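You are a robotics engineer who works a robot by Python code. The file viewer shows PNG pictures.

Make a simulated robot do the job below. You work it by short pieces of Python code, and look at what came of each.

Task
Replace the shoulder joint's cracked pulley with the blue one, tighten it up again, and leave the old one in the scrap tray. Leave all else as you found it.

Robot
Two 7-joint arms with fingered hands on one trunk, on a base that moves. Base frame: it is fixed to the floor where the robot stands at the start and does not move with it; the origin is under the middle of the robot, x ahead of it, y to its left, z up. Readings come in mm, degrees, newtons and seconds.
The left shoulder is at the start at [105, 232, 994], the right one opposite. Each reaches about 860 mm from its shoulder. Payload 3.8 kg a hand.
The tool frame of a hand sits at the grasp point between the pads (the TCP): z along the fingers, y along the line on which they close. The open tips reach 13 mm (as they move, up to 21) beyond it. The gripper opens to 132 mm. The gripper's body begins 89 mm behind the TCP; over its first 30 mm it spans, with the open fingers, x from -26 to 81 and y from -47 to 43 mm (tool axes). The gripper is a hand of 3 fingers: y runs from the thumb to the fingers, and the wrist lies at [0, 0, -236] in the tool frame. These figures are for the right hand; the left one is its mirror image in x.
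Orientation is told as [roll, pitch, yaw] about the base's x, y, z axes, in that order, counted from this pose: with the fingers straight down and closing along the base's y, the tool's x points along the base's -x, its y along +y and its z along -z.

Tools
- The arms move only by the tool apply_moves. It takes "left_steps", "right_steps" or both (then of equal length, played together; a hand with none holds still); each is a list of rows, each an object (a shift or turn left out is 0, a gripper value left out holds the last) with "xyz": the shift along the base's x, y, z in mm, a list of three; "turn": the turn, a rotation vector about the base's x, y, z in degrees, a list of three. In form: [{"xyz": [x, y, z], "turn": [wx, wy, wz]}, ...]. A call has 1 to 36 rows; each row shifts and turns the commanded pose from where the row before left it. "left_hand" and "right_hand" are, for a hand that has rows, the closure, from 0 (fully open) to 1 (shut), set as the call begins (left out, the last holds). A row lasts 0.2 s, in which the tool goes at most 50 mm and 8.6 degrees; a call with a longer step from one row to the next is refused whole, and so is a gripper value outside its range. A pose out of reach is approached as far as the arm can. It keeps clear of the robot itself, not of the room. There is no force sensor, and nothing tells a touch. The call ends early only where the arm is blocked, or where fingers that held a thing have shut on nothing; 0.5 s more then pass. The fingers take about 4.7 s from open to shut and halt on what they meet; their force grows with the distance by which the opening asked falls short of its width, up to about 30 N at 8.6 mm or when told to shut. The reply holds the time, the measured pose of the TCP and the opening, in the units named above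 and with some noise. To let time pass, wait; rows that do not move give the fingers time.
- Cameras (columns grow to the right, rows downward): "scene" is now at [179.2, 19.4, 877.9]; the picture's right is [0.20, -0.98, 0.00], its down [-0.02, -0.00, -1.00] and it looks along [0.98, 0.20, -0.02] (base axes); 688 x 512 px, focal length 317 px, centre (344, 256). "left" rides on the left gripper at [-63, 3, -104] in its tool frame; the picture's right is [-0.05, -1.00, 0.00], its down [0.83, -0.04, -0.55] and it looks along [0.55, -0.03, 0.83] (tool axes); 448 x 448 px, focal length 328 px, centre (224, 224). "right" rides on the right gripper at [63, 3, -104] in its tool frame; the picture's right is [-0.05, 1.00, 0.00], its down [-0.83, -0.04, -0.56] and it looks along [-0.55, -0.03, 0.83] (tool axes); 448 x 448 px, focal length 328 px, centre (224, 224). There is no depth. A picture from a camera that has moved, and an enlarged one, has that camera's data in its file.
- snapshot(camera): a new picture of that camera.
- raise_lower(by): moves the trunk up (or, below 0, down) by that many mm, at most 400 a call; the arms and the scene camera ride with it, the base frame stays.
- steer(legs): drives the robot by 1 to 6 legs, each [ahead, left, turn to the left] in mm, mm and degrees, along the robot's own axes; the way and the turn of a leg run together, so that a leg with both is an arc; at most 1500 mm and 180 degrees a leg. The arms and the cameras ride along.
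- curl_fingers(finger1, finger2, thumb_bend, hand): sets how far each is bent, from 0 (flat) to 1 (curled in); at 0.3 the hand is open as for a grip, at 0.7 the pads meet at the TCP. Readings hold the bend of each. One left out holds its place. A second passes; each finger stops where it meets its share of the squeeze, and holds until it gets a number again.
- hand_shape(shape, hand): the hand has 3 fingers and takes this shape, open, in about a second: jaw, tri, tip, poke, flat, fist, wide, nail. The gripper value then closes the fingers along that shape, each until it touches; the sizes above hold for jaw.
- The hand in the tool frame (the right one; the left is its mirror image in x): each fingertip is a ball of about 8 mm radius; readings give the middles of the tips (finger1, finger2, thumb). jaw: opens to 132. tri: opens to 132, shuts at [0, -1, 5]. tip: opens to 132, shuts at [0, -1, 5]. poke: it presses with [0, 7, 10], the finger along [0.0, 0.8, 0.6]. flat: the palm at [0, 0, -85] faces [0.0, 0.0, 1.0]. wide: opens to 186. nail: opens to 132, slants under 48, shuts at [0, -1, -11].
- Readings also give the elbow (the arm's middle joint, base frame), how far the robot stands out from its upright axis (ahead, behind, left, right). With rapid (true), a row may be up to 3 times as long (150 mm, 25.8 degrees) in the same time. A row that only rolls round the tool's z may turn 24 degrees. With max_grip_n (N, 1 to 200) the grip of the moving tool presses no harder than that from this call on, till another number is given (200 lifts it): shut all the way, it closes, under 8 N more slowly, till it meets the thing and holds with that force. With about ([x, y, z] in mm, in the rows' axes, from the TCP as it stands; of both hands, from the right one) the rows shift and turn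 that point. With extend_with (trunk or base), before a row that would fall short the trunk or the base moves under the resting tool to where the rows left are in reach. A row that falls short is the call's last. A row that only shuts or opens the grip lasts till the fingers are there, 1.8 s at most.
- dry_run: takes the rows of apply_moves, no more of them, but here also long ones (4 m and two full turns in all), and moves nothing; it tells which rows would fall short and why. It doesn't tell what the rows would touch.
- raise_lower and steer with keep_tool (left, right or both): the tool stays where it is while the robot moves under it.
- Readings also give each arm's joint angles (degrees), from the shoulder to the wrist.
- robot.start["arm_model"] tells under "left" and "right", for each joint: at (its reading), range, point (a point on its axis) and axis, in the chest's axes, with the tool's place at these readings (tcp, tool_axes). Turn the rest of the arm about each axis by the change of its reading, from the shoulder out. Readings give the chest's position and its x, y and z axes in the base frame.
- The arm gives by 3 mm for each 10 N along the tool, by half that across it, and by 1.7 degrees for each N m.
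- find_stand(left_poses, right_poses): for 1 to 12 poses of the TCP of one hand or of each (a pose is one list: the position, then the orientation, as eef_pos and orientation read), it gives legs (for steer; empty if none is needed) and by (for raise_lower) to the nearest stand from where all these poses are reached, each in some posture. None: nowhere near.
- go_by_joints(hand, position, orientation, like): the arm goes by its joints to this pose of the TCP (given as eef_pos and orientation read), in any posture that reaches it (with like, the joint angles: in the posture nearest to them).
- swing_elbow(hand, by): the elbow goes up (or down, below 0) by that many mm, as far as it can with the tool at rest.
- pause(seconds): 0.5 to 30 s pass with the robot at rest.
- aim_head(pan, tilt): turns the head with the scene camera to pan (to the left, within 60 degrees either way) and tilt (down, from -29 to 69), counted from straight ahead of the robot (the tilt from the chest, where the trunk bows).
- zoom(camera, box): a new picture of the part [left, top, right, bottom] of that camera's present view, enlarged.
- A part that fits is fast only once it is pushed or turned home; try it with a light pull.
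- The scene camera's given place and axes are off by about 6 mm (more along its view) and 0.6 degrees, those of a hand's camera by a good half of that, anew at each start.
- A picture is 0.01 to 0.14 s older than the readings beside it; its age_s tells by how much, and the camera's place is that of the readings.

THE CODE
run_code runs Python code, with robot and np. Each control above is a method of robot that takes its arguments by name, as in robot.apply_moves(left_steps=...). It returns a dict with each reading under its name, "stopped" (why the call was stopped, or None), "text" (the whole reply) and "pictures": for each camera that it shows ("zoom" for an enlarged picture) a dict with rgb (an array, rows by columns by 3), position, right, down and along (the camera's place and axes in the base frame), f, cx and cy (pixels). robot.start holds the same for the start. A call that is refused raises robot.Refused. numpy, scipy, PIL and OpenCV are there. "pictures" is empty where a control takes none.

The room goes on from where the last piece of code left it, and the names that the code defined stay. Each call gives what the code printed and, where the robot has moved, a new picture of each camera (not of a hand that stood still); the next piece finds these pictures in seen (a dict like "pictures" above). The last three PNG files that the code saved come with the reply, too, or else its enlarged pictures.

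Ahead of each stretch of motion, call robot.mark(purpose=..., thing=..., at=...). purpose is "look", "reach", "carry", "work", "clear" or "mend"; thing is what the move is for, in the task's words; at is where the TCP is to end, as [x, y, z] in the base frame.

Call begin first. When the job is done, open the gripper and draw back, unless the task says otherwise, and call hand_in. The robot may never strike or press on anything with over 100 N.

Request:
begin()

```text
The code runs in /workdir/runs/start0.
t: 0.0
left_eef_pos: [334.6, 286.6, 1014.7]
left_orientation: [0.0, -0.1, 0.0]
left_width: 132.0
left_shape: jaw
left_bend: [0.3, 0.3, 0.3]
left_fingertips: [[-12.3, 74.2, 5.1], [11.9, 74.4, 5.5], [0.1, -74.5, 4.0]]
left_joint angles: [143.3, 100.5, -60.4, 123.4, -47.2, 115.2, -23.3]
left_elbow: [210.3, 519.0, 1104.8]
right_eef_pos: [436.6, -54.9, 1020.0]
right_orientation: [0.0, 0.0, -0.1]
right_width: 131.7
right_shape: jaw
right_bend: [0.3, 0.3, 0.3]
right_fingertips: [[11.7, 73.7, 4.9], [-11.8, 73.6, 4.7], [0.1, -74.7, 2.8]]
right_joint angles: [139.7, 50.8, -56.1, 96.3, 115.6, -115.2, -3.7]
right_elbow: [392.5, -317.3, 1119.3]
trunk travel left (down, up): [-280.0, 202.0]
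robot x, y, heading: [-3.7, -0.4, 0.2]
stands out: [487.0, 293.0, 584.0, 387.0]
chest position: [58.1, 0.4, 983.7]
chest axes: [[0.8321, 0.0, -0.5546], [0.0, 1.0, 0.0], [0.5546, 0.0, 0.8321]]
head pan, tilt: [11.6, 1.3]
at 0 s; pictures: scene, right, left
```

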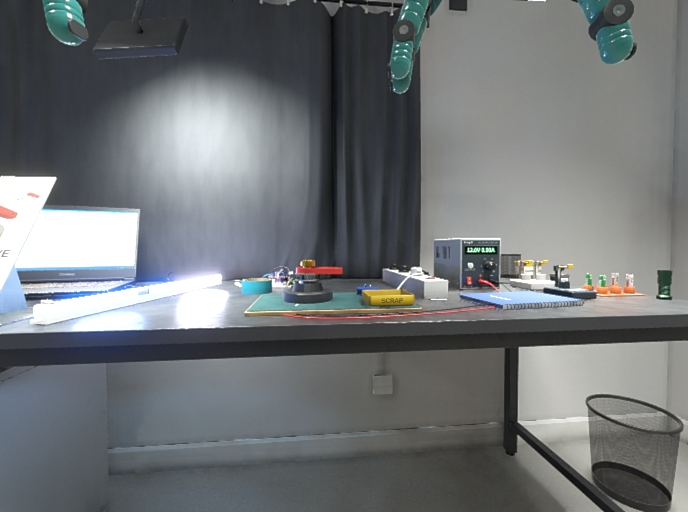

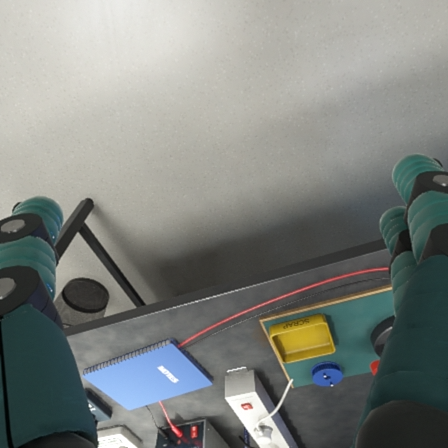

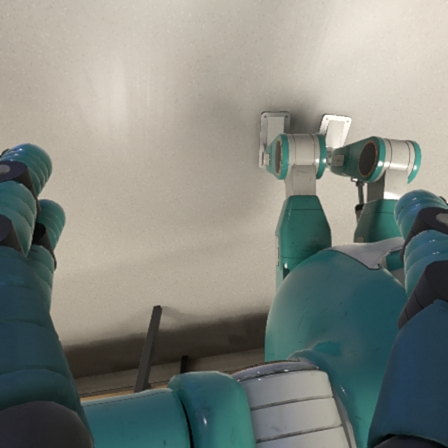

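```python
import json
print({k:v for k,v in robot.start.items() if k not in('pictures','text')})
from PIL import Image
def save(p,name): Image.fromarray(p['rgb']).save(name)
r=robot.zoom(camera='scene',box=[240,230,440,340]); print(r['text']); save(r['pictures']['zoom'],'a.png')
r=robot.zoom(camera='scene',box=[0,160,160,330]); save(r['pictures']['zoom'],'b.png')
r=robot.zoom(camera='right',box=[250,280,410,420]); save(r['pictures']['zoom'],'c.png')
```

```text
{'stopped': None, 't': 0.0, 'left_eef_pos': [334.6, 286.6, 1014.7], 'left_orientation': [0.0, -0.1, 0.0], 'left_width': 132.0, 'left_shape': 'jaw', 'left_bend': [0.3, 0.3, 0.3], 'left_fingertips': [[-12.3, 74.2, 5.1], [11.9, 74.4, 5.5], [0.1, -74.5, 4.0]], 'left_joint angles': [143.3, 100.5, -60.4, 123.4, -47.2, 115.2, -23.3], 'left_elbow': [210.3, 519.0, 1104.8], 'right_eef_pos': [436.6, -54.9, 1020.0], 'right_orientation': [0.0, 0.0, -0.1], 'right_width': 131.7, 'right_shape': 'jaw', 'right_bend': [0.3, 0.3, 0.3], 'right_fingertips': [[11.7, 73.7, 4.9], [-11.8, 73.6, 4.7], [0.1, -74.7, 2.8]], 'right_joint angles': [139.7, 50.8, -56.1, 96.3, 115.6, -115.2, -3.7], 'right_elbow': [392.5, -317.3, 1119.3], 'trunk travel left (down, up)': [-280.0, 202.0], 'robot x, y, heading': [-3.7, -0.4, 0.2], 'stands out': [487.0, 293.0, 584.0, 387.0], 'chest position': [58.1, 0.4, 983.7], 'chest axes': [[0.8321, 0.0, -0.5546], [0.0, 1.0, 0.0], [0.5546, 0.0, 0.8321]], 'head pan, tilt': [11.6, 1.3], 'arm_model': {'left': {'at': [143.28, 100.54, -60.38, 123.36, -47.21, 115.16, -23.33], 'range': [[-66.0, 170.0], [-23.0, 147.0], [-147.0, 147.0], [2.0, 144.0], [-164.0, 164.0], [-115.0, 115.0], [-172.0, 172.0]], 'point': [[20.0, 173.9, 0.0], [32.2, 232.0, 35.1], [38.9, 321.2, 72.1], [58.1, 517.7, 185.4], [67.7, 455.0, 262.3], [80.3, 286.9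, 374.3], [110.8, 286.8, 328.5]], 'axis': [[0.0, -0.9553, -0.2955], [-0.8015, -0.1767, 0.5712], [-0.0692, -0.9215, -0.3822], [0.9903, -0.0173, -0.1376], [-0.0623, 0.8308, -0.5531], [0.7636, 0.3965, 0.5096], [-0.5552, 0.0003, 0.8317]], 'slides': [False, False, False, False, False, False, False], 'tcp': [211.5, 286.8, 177.7], 'tool_axes': [[-0.8317, -0.0006, -0.5552], [-0.0003, 1.0, -0.0006], [0.5552, -0.0003, -0.8317]]}, 'right': {'at': [139.66, 50.81, -56.12, 96.31, 115.6, -115.17, -3.72], 'range': [[-66.0, 170.0], [-23.0, 147.0], [-147.0, 147.0], [2.0, 144.0], [-164.0, 164.0], [-115.0, 115.0], [-172.0, 172.0]], 'point': [[20.0, -173.9, 0.0], [33.2, -232.3, 34.3], [85.3, -265.3, 108.8], [203.2, -316.6, 296.7], [200.9, -237.8, 357.8], [163.3, -55.1, 436.2], [193.8, -55.1, 390.4]], 'axis': [[0.0, -0.9553, 0.2955], [0.7623, -0.1913, -0.6184], [0.539, -0.3413, 0.77], [-0.8326, -0.3543, 0.4258], [-0.186, 0.9029, 0.3876], [0.8303, -0.0665, 0.5533], [0.5546, 0.0005, -0.8321]], 'slides': [False, False, False, False, False, False, False], 'tcp': [294.4, -55.0, 239.5], 'tool_axes': [[-0.8321, 0.0016, -0.5546], [0.0011, 1.0, 0.0013], [0.5546, 0.0005, -0.8321]]}}}
3.44 times; it has an f, cx and cy of its own
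at 0 s; pictures: a.png, b.png, c.png
```

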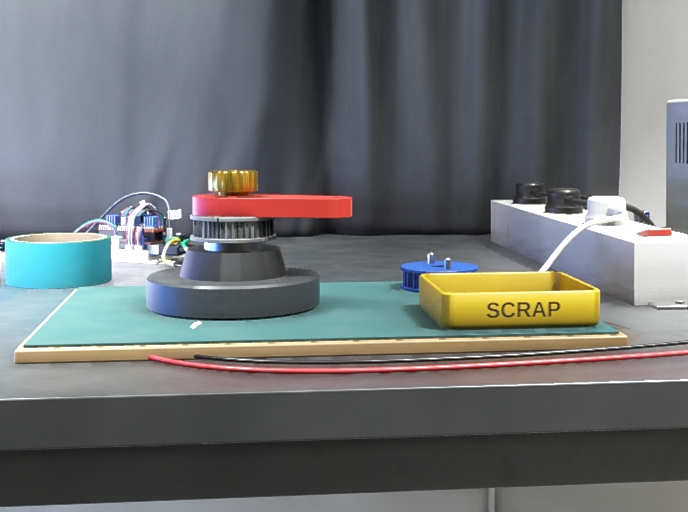

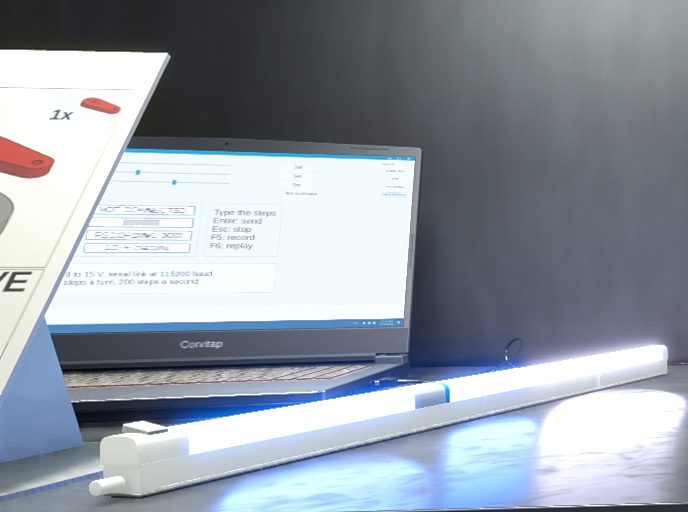

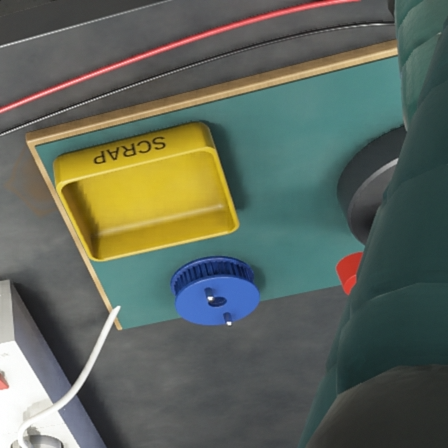

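```python
P0=robot.start['pictures']
z_s0=robot.zoom(camera='scene',box=[270,240,385,325])['pictures']['zoom']
z_r0=robot.zoom(camera='right',box=[255,295,375,415])['pictures']['zoom']
save(z_s0,'a.png')
robot.mark(purpose='look',thing='instruction card')
r=robot.aim_head(pan=45,tilt=5)
print(r['text'])
```

```text
t: 1.3
left_eef_pos: [334.6, 286.6, 1014.7]
left_orientation: [0.0, -0.1, 0.0]
left_width: 132.0
left_shape: jaw
left_bend: [0.3, 0.3, 0.3]
left_fingertips: [[-12.3, 74.2, 5.1], [11.9, 74.4, 5.5], [0.1, -74.5, 4.0]]
left_joint angles: [143.3, 100.5, -60.4, 123.4, -47.2, 115.2, -23.3]
left_elbow: [210.3, 519.0, 1104.8]
right_eef_pos: [436.6, -54.9, 1020.0]
right_orientation: [0.0, 0.0, -0.1]
right_width: 131.7
right_shape: jaw
right_bend: [0.3, 0.3, 0.3]
right_fingertips: [[11.7, 73.7, 4.9], [-11.8, 73.6, 4.7], [0.1, -74.7, 2.8]]
right_joint angles: [139.7, 50.8, -56.1, 96.3, 115.6, -115.2, -3.7]
right_elbow: [392.5, -317.3, 1119.3]
trunk travel left (down, up): [-280.0, 202.0]
robot x, y, heading: [-3.7, -0.4, 0.2]
stands out: [487.0, 293.0, 584.0, 387.0]
chest position: [58.2, 0.4, 983.7]
chest axes: [[0.8321, 0.0, -0.5546], [0.0, 1.0, 0.0], [0.5546, 0.0, 0.8321]]
head pan, tilt: [34.5, 5.1]
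cut short: leg 1
at 1 s; pictures: scene, a.png
```

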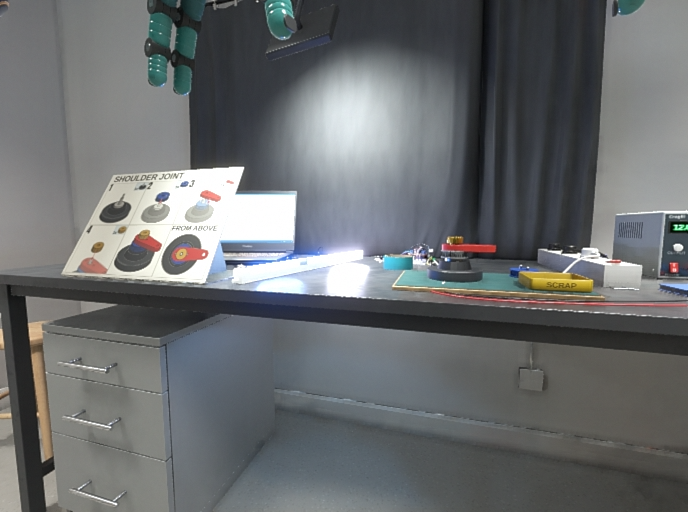

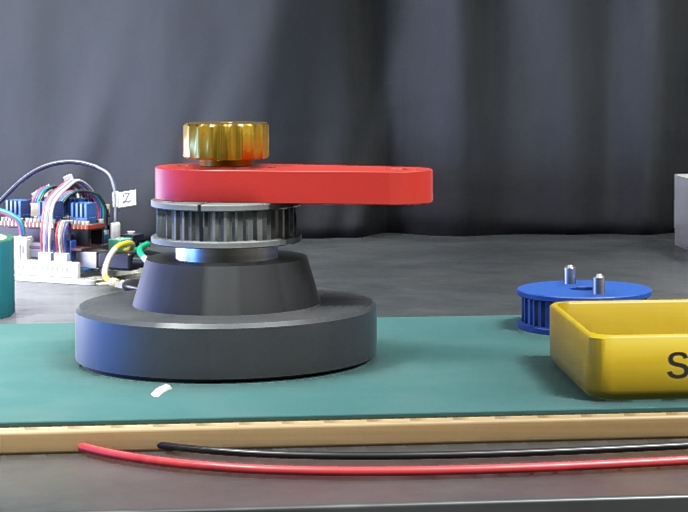

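```python
for n,b in zip('abc',[[60,160,250,290],[95,172,235,228],[70,218,225,282]]):
    r=robot.zoom(camera='scene',box=b); save(r['pictures']['zoom'],n+'.png')
```

```text
at 1 s; pictures: a.png, b.png, c.png
```

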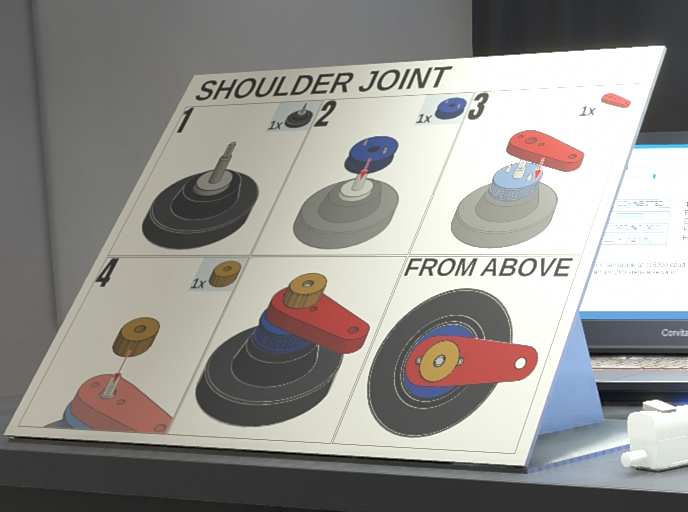

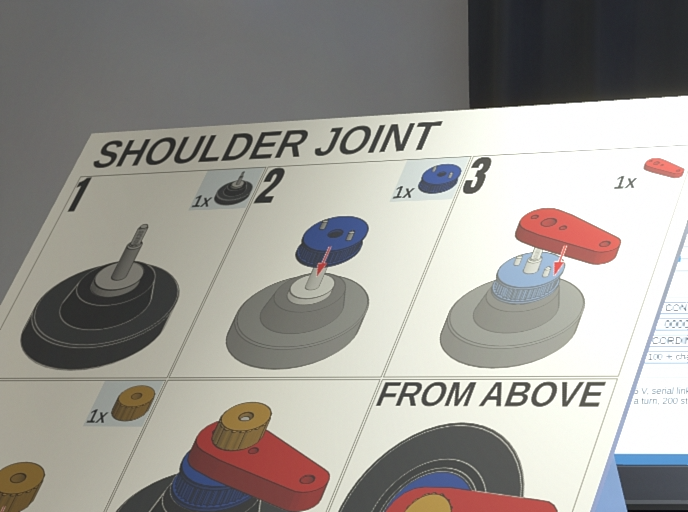

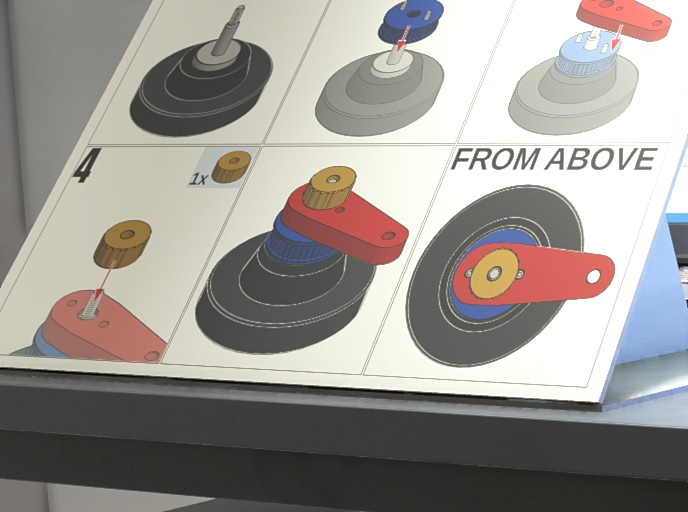

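```python
import cv2
P1=robot.snapshot(camera='scene')['pictures']
for n,b in zip('ab',[[130,175,230,230],[110,222,215,280]]):
    r=robot.zoom(camera='scene',box=b); 
    Image.fromarray(r['pictures']['zoom']['rgb']).resize((1376,1024),Image.LANCZOS).save(n+'.png')
def ray(p,u,v):
    d=np.array(p['along'])+np.array(p['right'])*(u-p['cx'])/p['f']+np.array(p['down'])*(v-p['cy'])/p['f']
    return np.array(p['position'],float),d/np.linalg.norm(d)
def tri(*obs):
    A=np.zeros((3,3));b=np.zeros(3)
    for p,u,v in obs:
        o,d=ray(p,u,v);M=np.eye(3)-np.outer(d,d);A+=M;b+=M@o
    X=np.linalg.solve(A,b)
    res=[]
    for p,u,v in obs:
        o,d=ray(p,u,v);res.append(np.linalg.norm(np.cross(X-o,d)))
    return X.round(1),np.round(res,1)
def proj(p,X):
    d=np.array(X,float)-np.array(p['position']);z=d@np.array(p['along'])
    return np.stack([p['cx']+p['f']*(d@np.array(p['right']))/z,p['cy']+p['f']*(d@np.array(p['down']))/z],-1)
def onz(p,u,v,z):
    o,d=ray(p,u,v);return o+d*(z-o[2])/d[2]
save(z_r0,'c.png')
print({k:v for k,v in z_r0.items() if k!='rgb'})
print({k:v for k,v in z_s0.items() if k!='rgb'})
print(tri((P0['scene'],367,286),(P0['right'],327,378)))
print(tri((P0['scene'],422,309),(P0['right'],260,318)))
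```

```text
{'position': array([ 373. ,  -52.1, 1122.8]), 'right': array([5.360e-02, 9.986e-01, 5.000e-04]), 'down': array([ 0.8302, -0.0448,  0.5556]), 'along': array([ 0.5548, -0.0293, -0.8314]), 'f': 1225.0, 'cx': -115.7, 'cy': -265.1, 'age_s': 0.047}
{'position': array([179.2,  19.4, 877.9]), 'right': array([ 0.2012, -0.9796,  0.    ]), 'down': array([-0.0222, -0.0046, -0.9997]), 'along': array([ 0.9793,  0.2011, -0.0227]), 'f': 1898.3, 'cx': 442.7, 'cy': 97.5, 'age_s': 0.041}
(array([944.8, 112. , 785.3]), array([7.7, 7.7]))
(array([804.1, -10.5, 761.2]), array([5.3, 5.3]))
at 1 s; pictures: a.png, b.png, c.png
```

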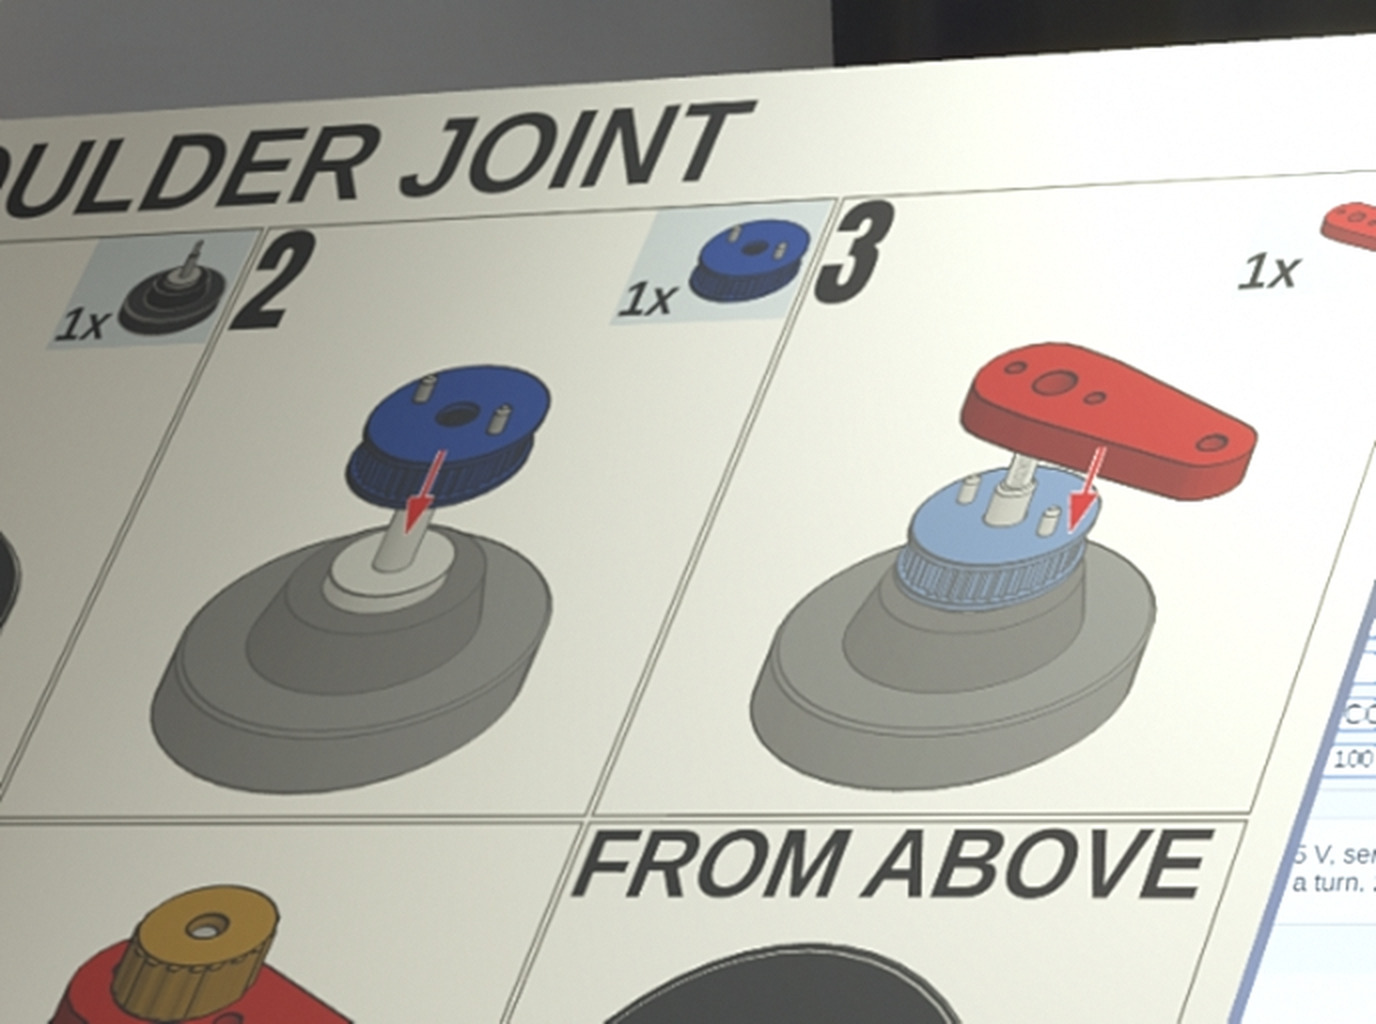

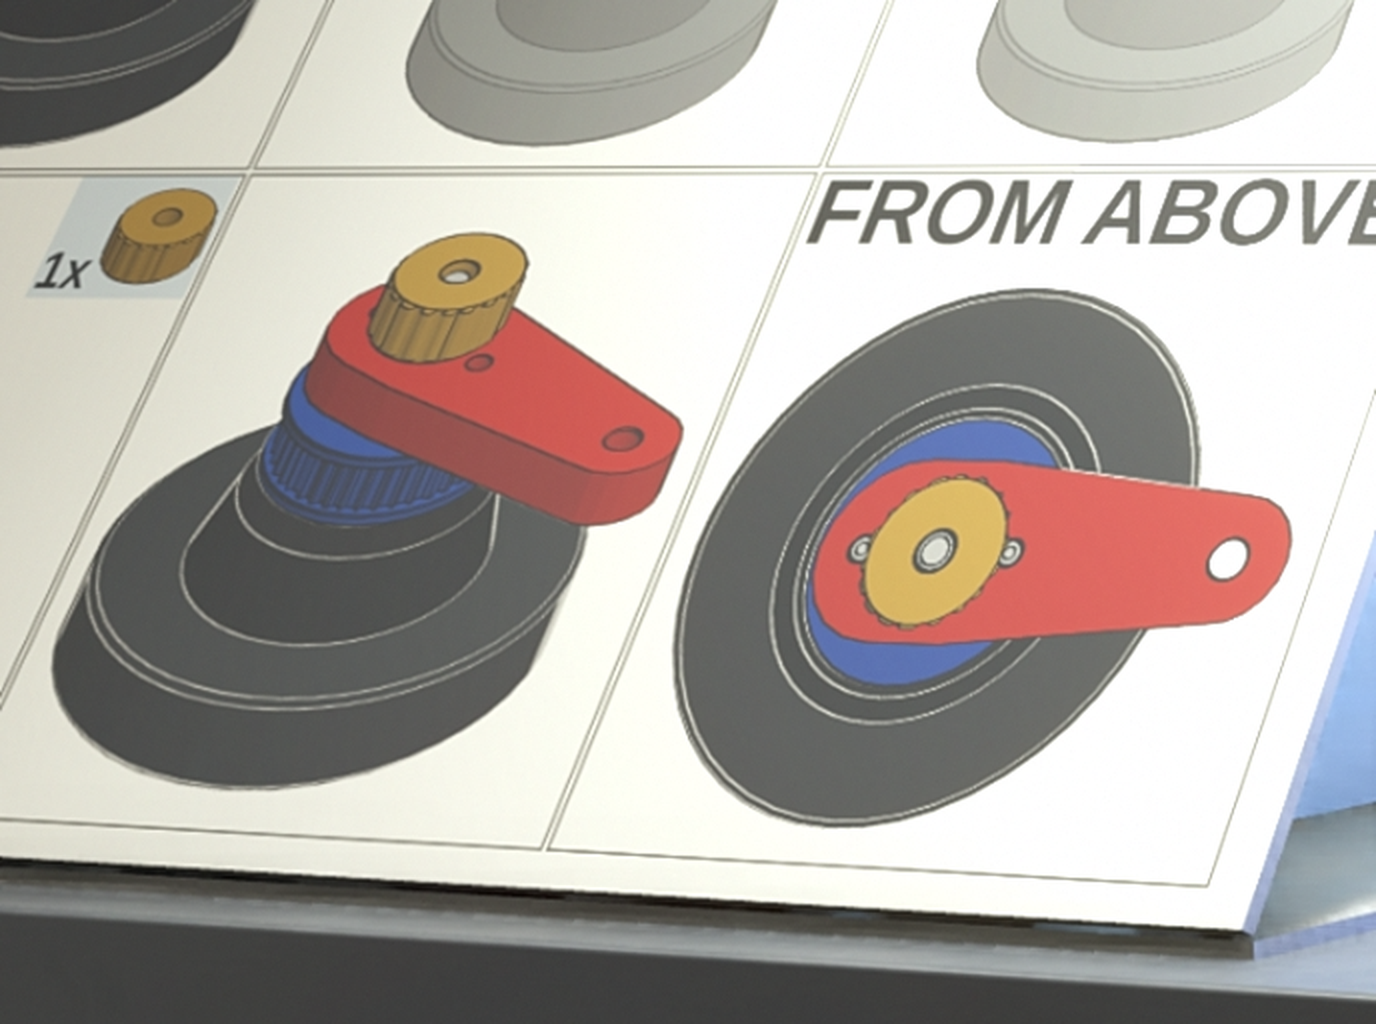

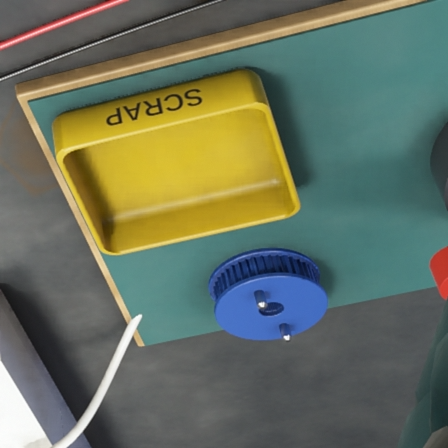

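```python
print(tri((z_s0,570,265),(z_r0,287,339)))
print(tri((z_s0,599,274),(z_r0,262,305)))
print('tray near-left top',tri((z_s0,594,336),(z_r0,265,104)))
print('tray far-left top',tri((z_s0,552,302),(z_r0,297,212)))
S=P0['scene'];R=P0['right']
for z in (750,760,770):
    print(z,'edge',onz(R,70,335,z).round(),onz(R,380,251,z).round(), onz(S,0,336,z).round(),onz(S,687,314,z).round())
    print(' board',onz(z_r0,16,86,z+8).round(),onz(z_r0,139,346,z+8).round(), onz(S,245,311,z+8).round(),onz(S,422,308,z+8).round())
    print(' base',onz(z_r0,430,165,z+8).round(), onz(z_s0,226,381,z+8).round())
```

```text
(array([965.2, 120.7, 788.2]), array([6., 6.]))
(array([934.9, 104.9, 788.3]), array([6., 6.]))
tray near-left top (array([793. ,  89.9, 784.7]), array([5.4, 5.4]))
tray far-left top (array([867. , 113.7, 785.3]), array([6.3, 6.3]))
750 edge [ 842. -349.  750.] [681. 158. 750.] [531. 607. 750.] [ 922. -515.  750.]
 board [806. -17. 758.] [1018.   51.  758.] [738. 329. 758.] [838.  -7. 758.]
 base [872. 177. 758.] [844. 237. 758.]
760 edge [ 830. -341.  760.] [673. 152. 760.] [503. 561. 760.] [ 864. -473.  760.]
 board [795. -18. 768.] [1001.   48.  768.] [691. 303. 768.] [783.  -4. 768.]
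 base [858. 171. 768.] [788. 219. 768.]
770 edge [ 817. -333.  770.] [664. 146. 770.] [476. 515. 770.] [ 806. -432.  770.]
 board [783. -19. 778.] [983.  45. 778.] [644. 277. 778.] [728.  -2. 778.]
 base [845. 165. 778.] [733. 201. 778.]
at 1 s; pictures: none, as the robot has not moved
```

```python
def show(r,h=('left','right')):
    print('t',r['t'],'stopped',r['stopped'])
    for s in h:
        print(s,r[s+'_eef_pos'],r[s+'_orientation'],'w',r[s+'_width'],'bend',r[s+'_bend'],'tips',r[s+'_fingertips'],'\n   q',r[s+'_joint angles'],'elbow',r[s+'_elbow'])
    print('base',r['robot x, y, heading'],'chest',r['chest position'],r['chest axes'][0],'trunk',r['trunk travel left (down, up)'],'out',r['stands out'],'head',r['head pan, tilt'])
    ex=[l for l in r['text'].split('\n') if not any(l.startswith(k) for k in ('t:','left_','right_','trunk travel','robot x','stands out','chest','head pan'))]
    if ex: print('EXTRA',ex)
robot.mark(purpose='reach',thing='shoulder joint')
r=robot.raise_lower(by=170); show(r)
r=robot.aim_head(pan=16,tilt=15); show(r)
P2=r['pictures']
```

```text
t 3.9 stopped None
left [332.9, 287.4, 1181.9] [-0.1, 0.0, 0.1] w 132.0 bend [0.3, 0.3, 0.3] tips [[-12.3, 74.2, 5.1], [11.9, 74.4, 5.5], [0.1, -74.5, 4.0]] 
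   q [108.2, 90.5, -47.7, 116.1, -54.7, 115.0, -27.8] elbow [189.1, 508.1, 1274.8]
right [437.1, -53.6, 1186.6] [0.1, 0.0, 0.0] w 131.7 bend [0.3, 0.3, 0.3] tips [[11.7, 73.7, 4.9], [-11.8, 73.6, 4.7], [0.1, -74.7, 2.8]] 
   q [119.4, 44.4, -55.4, 86.6, 109.5, -114.9, -13.7] elbow [346.8, -306.6, 1288.2]
base [-3.6, -0.4, 0.2] chest [9.5, -0.6, 1153.4] [0.9638, -0.0001, -0.2665] trunk [-450.0, 32.0] out [482.0, 280.0, 576.0, 379.0] head [34.5, 5.1]
t 5.1 stopped None
left [332.3, 285.9, 1183.3] [0.0, -0.2, 0.1] w 132.0 bend [0.3, 0.3, 0.3] tips [[-12.3, 74.2, 5.1], [11.9, 74.4, 5.5], [0.1, -74.5, 4.0]] 
   q [108.4, 90.5, -47.6, 116.1, -54.6, 115.0, -27.6] elbow [191.3, 509.8, 1278.5]
right [435.9, -56.1, 1189.2] [0.1, -0.1, 0.0] w 131.7 bend [0.3, 0.3, 0.3] tips [[11.7, 73.7, 4.9], [-11.8, 73.6, 4.7], [0.1, -74.7, 2.8]] 
   q [119.5, 44.5, -55.4, 86.7, 109.5, -114.9, -13.6] elbow [347.0, -307.8, 1291.6]
base [-3.7, -0.4, 0.2] chest [10.0, -1.1, 1153.1] [0.9641, 0.0, -0.2654] trunk [-450.0, 32.0] out [480.0, 280.0, 576.0, 379.0] head [16.1, 15.0]
at 5 s; pictures: scene, right, left
```

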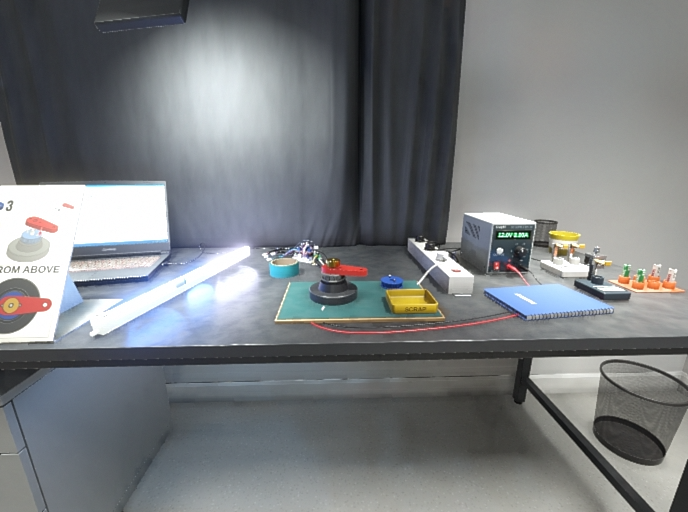

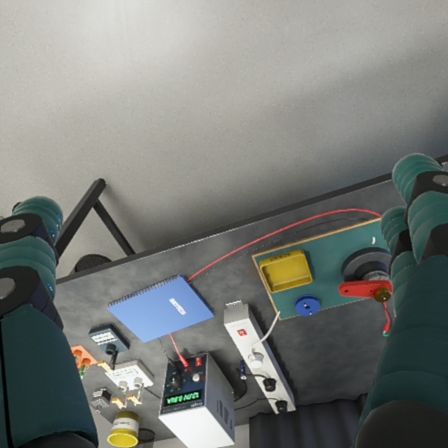

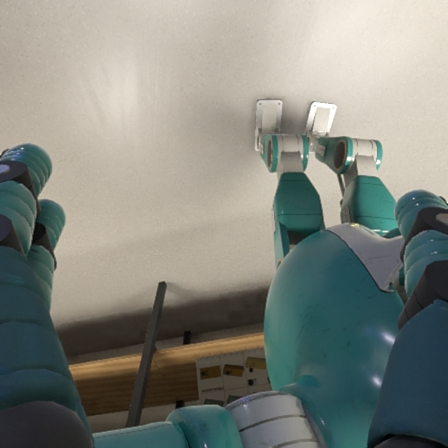

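```python
S2=P2['scene']
print({k:v for k,v in S2.items() if k!='rgb'})
print('lamp',tri((S,98,58),(S2,101,32)),tri((S,179,54),(S2,186,23)))
print('nut',tri((S,307.8,261),(S2,333,260),(seen['right'],382,296)))
z_s2=robot.zoom(camera='scene',box=[270,220,450,340])['pictures']['zoom'];save(z_s2,'a.png')
z_r2=robot.zoom(camera='right',box=[290,225,400,335])['pictures']['zoom'];save(z_r2,'b.png')
print('edge',onz(S2,0,351,750),onz(S2,687,337,750))
print('lamp tube',onz(S2,95,333,755),onz(S2,247,253,755),'card',onz(S2,53,342,750),onz(S2,122,300,750))
```

```text
Traceback (most recent call last):
  File "code7", line 1, in <module>
    S2=P2['scene']
       ~~^^^^^^^^^
KeyError: 'scene'
at 5 s; pictures: none, as the robot has not moved
```

```python
S2=seen['scene'];R2=seen['right']
print({k:v for k,v in S2.items() if k!='rgb'})
print('lamp',tri((S,98,58),(S2,101,32)),tri((S,179,54),(S2,186,23)))
print('nut',tri((S,307.8,261),(S2,333,260),(seen['right'],382,296)))
z_s2=robot.zoom(camera='scene',box=[270,220,450,340])['pictures']['zoom'];save(z_s2,'a.png')
z_r2=robot.zoom(camera='right',box=[290,225,400,335])['pictures']['zoom'];save(z_r2,'b.png')
print('edge',onz(S2,0,351,750),onz(S2,687,337,750))
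print('lamp tube',onz(S2,95,333,755),onz(S2,247,253,755),'card',onz(S2,53,342,750),onz(S2,122,300,750))
```

```text
{'position': array([ 201.2,   27.4, 1045. ]), 'right': array([ 0.2765, -0.961 ,  0.    ]), 'down': array([-0.2491, -0.0717, -0.9658]), 'along': array([ 0.9282,  0.267 , -0.2592]), 'f': 317.3, 'cx': 344.0, 'cy': 256.0, 'age_s': 0.04}
lamp (array([ 818.6,  755.8, 1337.2]), array([0.4, 0.4])) (array([ 864.2,  570.1, 1351.2]), array([0.7, 0.7]))
nut (array([851.4, 235.3, 850.2]), array([3.9, 5.1, 8.9]))
edge [499.15381205 719.97686248 750.        ] [ 879.86572683 -433.48425811  750.        ]
lamp tube [583.56013541 617.1505893  755.        ] [1182.32325443  678.51477772  755.        ] card [544.9746015  666.65141147 750.        ] [726.62730458 724.8330997  750.        ]
at 5 s; pictures: a.png, b.png
```

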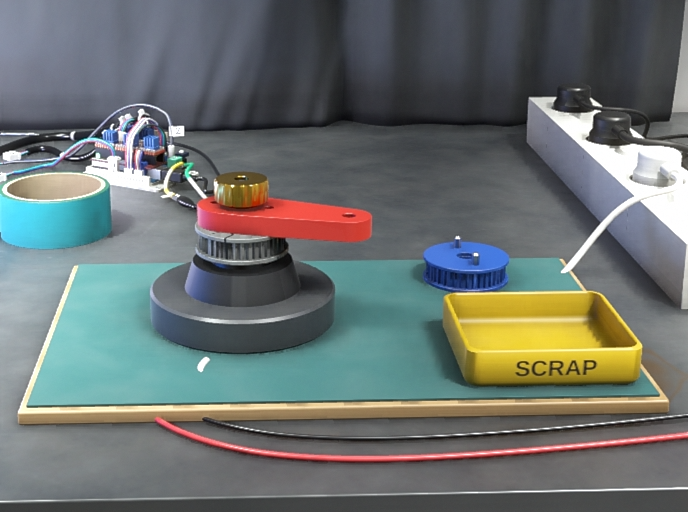

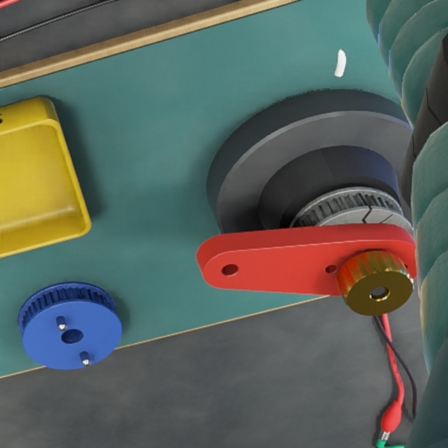

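```python
print('nut',tri((z_s0,226,122),(z_s2,241,177)),tri((z_s0,226,122),(z_s2,241,177),(z_r2,379,292)))
print('hole',tri((z_s0,403,169),(z_s2,349,214)),tri((z_s0,403,169),(z_s2,349,214),(z_r2,229.5,269.5)))
print('pins',tri((z_s0,570,265),(z_s2,458,237)),tri((z_s0,599,274),(z_s2,476,254)))
from scipy.spatial.transform import Rotation as Ro
from scipy.optimize import least_squares
AM=robot.start['arm_model']
R0=np.diag([-1.,1,-1])
def Rof(o): return Ro.from_euler('xyz',o,degrees=True).as_matrix()@R0
def oof(R): return Ro.from_matrix(R@R0.T).as_euler('xyz',degrees=True)
def fk(h,q):
    m=AM[h];T=np.eye(4);pts=[]
    for i in range(7):
        a=np.array(m['axis'][i]);p=np.array(m['point'][i]);pts.append(T[:3,:3]@p+T[:3,3])
        Rr=Ro.from_rotvec(a/np.linalg.norm(a)*np.radians(q[i]-m['at'][i])).as_matrix()
        M=np.eye(4);M[:3,:3]=Rr;M[:3,3]=p-Rr@p;T=T@M
    return T[:3,:3]@np.array(m['tcp'])+T[:3,3],T[:3,:3]@np.array(m['tool_axes']).T,pts
def ik(h,pos,o,q0,cp,cR):
    m=AM[h];rg=np.array(m['range']);Rt=cR.T@Rof(o);pt=cR.T@(np.array(pos)-cp)
    q0=np.clip(q0,rg[:,0]+.1,rg[:,1]-.1)
    def f(q):
        p,R_,_=fk(h,q);return np.r_[p-pt,Ro.from_matrix(R_@Rt.T).as_rotvec()*300,(q-q0)*np.array([1,1,1,1,1,1,.05])*0.01]
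    s=least_squares(f,q0,bounds=(rg[:,0],rg[:,1]))
    return s.x.round(),np.linalg.norm(s.fun[:6]).round(1),(cR@fk(h,s.x)[2][3]+cp).round()
cp=np.array(r['chest position']);cR=np.array(r['chest axes']).T
for h in('left','right'):
    p,R_,_=fk(h,r[h+'_joint angles']);print(cR@p+cp,oof(cR@R_))
for d in (430,470):
  for h,pos in(('left',[d,30,840]),('right',[d,30,840]),('right',[d,30,930]),('right',[d+25,-120,775]),('right',[d-100,-150,775])):
    for yaw in (0,-90,90):
        print(d,h,pos,yaw,ik(h,pos,[0,0,yaw],r[h+'_joint angles'],cp,cR))
```

```text
nut (array([855.3, 240.9, 852.7]), array([0.2, 0.2])) (array([851.2, 235.6, 852.2]), array([3.6, 4.5, 8.1]))
hole (array([854. , 174.1, 836.1]), array([1.3, 1.3])) (array([849.5, 169.6, 835.9]), array([2.1, 5. , 7. ]))
pins (array([969.5, 127.2, 789.4]), array([0.1, 0.1])) (array([938.1, 111.2, 789.6]), array([0.1, 0.1]))
[ 333.51458196  285.19101227 1182.8756665 ] [-0.13847829 -0.11614888  0.05499406]
[ 436.93931441  -56.16882384 1187.65602634] [ 0.11748475 -0.16789848 -0.08426205]
430 left [430, 30, 840] 0 (array([  89.,   38.,  -75.,  102., -100.,   85.,   -8.]), np.float64(0.0), array([ 362.,  320., 1106.]))
430 left [430, 30, 840] -90 (array([  89.,   38.,  -75.,  102., -100.,   85.,  -98.]), np.float64(0.0), array([ 362.,  320., 1106.]))
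430 left [430, 30, 840] 90 (array([  89.,   38.,  -75.,  102., -100.,   85.,   82.]), np.float64(0.0), array([ 362.,  320., 1106.]))
430 right [430, 30, 840] 0 (array([ 92.,  28., -76.,  93.,  80., -86.,  -6.]), np.float64(0.0), array([ 372., -262., 1104.]))
430 right [430, 30, 840] -90 (array([ 92.,  28., -76.,  93.,  80., -86.,  84.]), np.float64(0.0), array([ 372., -262., 1104.]))
430 right [430, 30, 840] 90 (array([ 92.,  28., -76.,  93.,  80., -86., -96.]), np.float64(0.0), array([ 372., -262., 1104.]))
430 right [430, 30, 930] 0 (array([100.,  31., -70.,  96.,  88., -93.,  -5.]), np.float64(0.0), array([ 377., -264., 1153.]))
430 right [430, 30, 930] -90 (array([100.,  31., -70.,  96.,  88., -93.,  85.]), np.float64(0.0), array([ 377., -264., 1153.]))
430 right [430, 30, 930] 90 (array([100.,  31., -70.,  96.,  88., -93., -95.]), np.float64(0.0), array([ 377., -264., 1153.]))
430 right [455, -120, 775] 0 (array([ 79.,  47., -76., 100.,  74., -79., -20.]), np.float64(0.0), array([ 331., -384., 1076.]))
430 right [455, -120, 775] -90 (array([ 79.,  47., -76., 100.,  74., -79.,  70.]), np.float64(0.0), array([ 331., -384., 1076.]))
430 right [455, -120, 775] 90 (array([  79.,   47.,  -76.,  100.,   74.,  -79., -110.]), np.float64(0.0), array([ 331., -384., 1076.]))
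430 right [330, -150, 775] 0 (array([ 72.,  58., -78., 128.,  65., -80.,  -2.]), np.float64(0.0), array([ 292., -440., 1073.]))
430 right [330, -150, 775] -90 (array([ 72.,  58., -78., 128.,  65., -80.,  88.]), np.float64(0.0), array([ 292., -440., 1073.]))
430 right [330, -150, 775] 90 (array([ 72.,  58., -78., 128.,  65., -80., -92.]), np.float64(0.0), array([ 292., -440., 1074.]))
470 left [470, 30, 840] 0 (array([ 91.,  36., -75.,  93., -99.,  84., -15.]), np.float64(0.0), array([ 366.,  308., 1111.]))
470 left [470, 30, 840] -90 (array([  91.,   36.,  -75.,   93.,  -99.,   84., -105.]), np.float64(0.0), array([ 366.,  308., 1111.]))
470 left [470, 30, 840] 90 (array([ 91.,  36., -75.,  93., -99.,  84.,  75.]), np.float64(0.0), array([ 366.,  308., 1111.]))
470 right [470, 30, 840] 0 (array([ 93.,  26., -76.,  84.,  81., -85., -13.]), np.float64(0.0), array([ 373., -251., 1108.]))
470 right [470, 30, 840] -90 (array([ 93.,  26., -76.,  84.,  81., -85.,  77.]), np.float64(0.0), array([ 373., -251., 1108.]))
470 right [470, 30, 840] 90 (array([  93.,   26.,  -76.,   84.,   81.,  -85., -103.]), np.float64(0.0), array([ 373., -251., 1108.]))
470 right [470, 30, 930] 0 (array([101.,  29., -70.,  86.,  88., -92., -12.]), np.float64(0.0), array([ 378., -254., 1156.]))
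470 right [470, 30, 930] -90 (array([101.,  29., -70.,  86.,  88., -92.,  78.]), np.float64(0.0), array([ 378., -254., 1156.]))
470 right [470, 30, 930] 90 (array([ 101.,   29.,  -70.,   86.,   88.,  -92., -102.]), np.float64(0.0), array([ 378., -254., 1156.]))
470 right [495, -120, 775] 0 (array([ 81.,  44., -75.,  90.,  76., -78., -27.]), np.float64(0.0), array([ 340., -367., 1078.]))
470 right [495, -120, 775] -90 (array([ 81.,  44., -75.,  90.,  76., -78.,  63.]), np.float64(0.0), array([ 340., -367., 1078.]))
470 right [495, -120, 775] 90 (array([  81.,   44.,  -75.,   90.,   76.,  -78., -117.]), np.float64(0.0), array([ 340., -367., 1078.]))
470 right [370, -150, 775] 0 (array([ 74.,  56., -77., 120.,  69., -79.,  -9.]), np.float64(0.0), array([ 299., -433., 1077.]))
470 right [370, -150, 775] -90 (array([ 74.,  56., -77., 120.,  69., -79.,  81.]), np.float64(0.0), array([ 299., -433., 1077.]))
470 right [370, -150, 775] 90 (array([ 74.,  56., -77., 120.,  69., -79., -99.]), np.float64(0.0), array([ 299., -433., 1077.]))
at 5 s; pictures: none, as the robot has not moved
```

```python
robot.mark(purpose='reach',thing='shoulder joint')
r=robot.steer(legs=[[437,-10,17.8]]); show(r)
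r=robot.aim_head(pan=-3,tilt=42); show(r)
```

```text
t 8.3 stopped None
left [656.5, 431.5, 1184.2] [0.0, 0.0, 17.8] w 132.0 bend [0.3, 0.3, 0.3] tips [[-12.3, 74.2, 5.1], [11.9, 74.4, 5.5], [0.1, -74.5, 4.0]] 
   q [108.4, 90.5, -47.6, 116.1, -54.6, 115.1, -27.6] elbow [452.6, 598.9, 1278.8]
right [858.1, 137.7, 1189.6] [0.1, -0.2, 17.8] w 131.7 bend [0.3, 0.3, 0.3] tips [[11.7, 73.7, 4.9], [-11.8, 73.6, 4.7], [0.1, -74.7, 2.8]] 
   q [119.6, 44.5, -55.3, 86.7, 109.6, -114.9, -13.6] elbow [850.8, -130.6, 1288.1]
base [425.0, 54.1, 17.8] chest [434.1, 59.6, 1153.6] [0.9182, 0.2944, -0.2651] trunk [-449.0, 33.0] out [479.0, 280.0, 576.0, 379.0] head [16.0, 15.0]
t 9.6 stopped None
left [657.0, 431.7, 1184.1] [0.0, 0.0, 17.8] w 132.0 bend [0.3, 0.3, 0.3] tips [[-12.3, 74.2, 5.1], [11.9, 74.4, 5.5], [0.1, -74.5, 4.0]] 
   q [108.4, 90.5, -47.6, 116.1, -54.6, 115.1, -27.6] elbow [452.6, 598.9, 1278.8]
right [858.6, 137.9, 1189.4] [0.1, -0.2, 17.8] w 131.7 bend [0.3, 0.3, 0.3] tips [[11.7, 73.7, 4.9], [-11.8, 73.6, 4.7], [0.1, -74.7, 2.8]] 
   q [119.6, 44.5, -55.3, 86.7, 109.6, -114.9, -13.6] elbow [850.8, -130.6, 1288.1]
base [425.1, 54.1, 17.8] chest [434.6, 59.8, 1153.6] [0.9181, 0.2944, -0.2655] trunk [-449.0, 33.0] out [480.0, 280.0, 576.0, 379.0] head [-3.1, 42.0]
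at 10 s; pictures: scene, right, left
```

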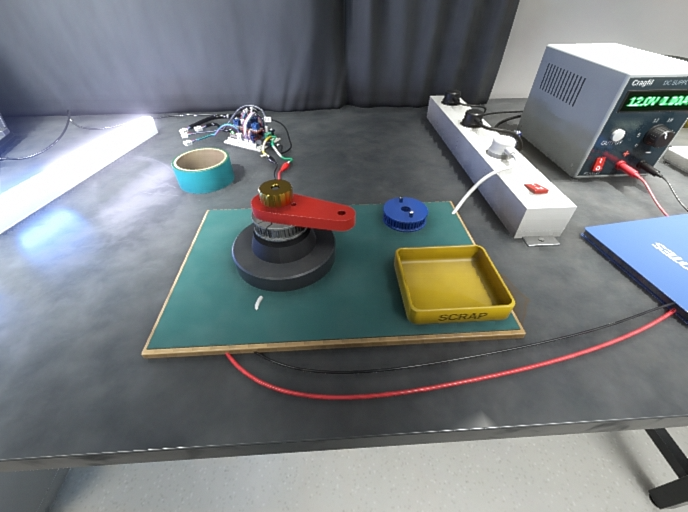

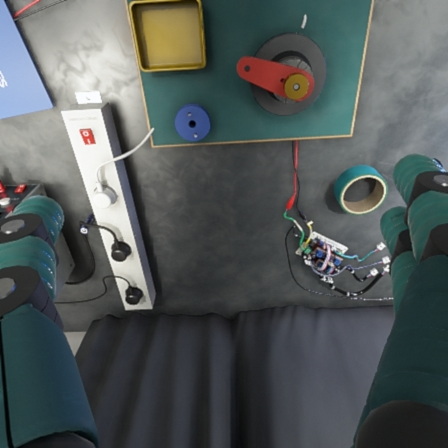

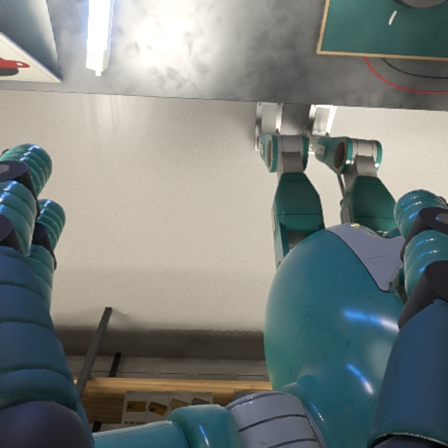

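```python
S3=seen['scene'];R3=seen['right'];L3=seen['left'];r3=r
def Z(cam,box,name=None,up=2):
    p=robot.zoom(camera=cam,box=[int(round(b)) for b in box])['pictures']['zoom']
    if name:
        im=Image.fromarray(p['rgb']);im.resize((im.width*up,im.height*up),Image.LANCZOS).save(name+'.png')
    return p
zs3a=Z('scene',[215,175,375,294],'a')
zs3b=Z('scene',[350,175,465,261],'b')
zr3a=Z('right',[230,22,330,122],'c')
zr3b=Z('right',[155,85,230,160])
print({k:v for k,v in S3.items() if k!='rgb'})
print({k:v for k,v in R3.items() if k!='rgb'})
```

```text
{'position': array([ 612.7,  111.6, 1000.1]), 'right': array([ 0.2538, -0.9673,  0.    ]), 'down': array([-0.6474, -0.1699, -0.743 ]), 'along': array([ 0.7186,  0.1886, -0.6693]), 'f': 317.3, 'cx': 344.0, 'cy': 256.0, 'age_s': 0.035}
{'position': array([ 796.9,  120.9, 1292. ]), 'right': array([-0.2551,  0.9669,  0.0036]), 'down': array([0.8028, 0.2098, 0.5581]), 'along': array([ 0.5389,  0.1453, -0.8298]), 'f': 328.1, 'cx': 224.0, 'cy': 224.0, 'age_s': 0.042}
at 10 s; pictures: a.png, b.png, c.png
```

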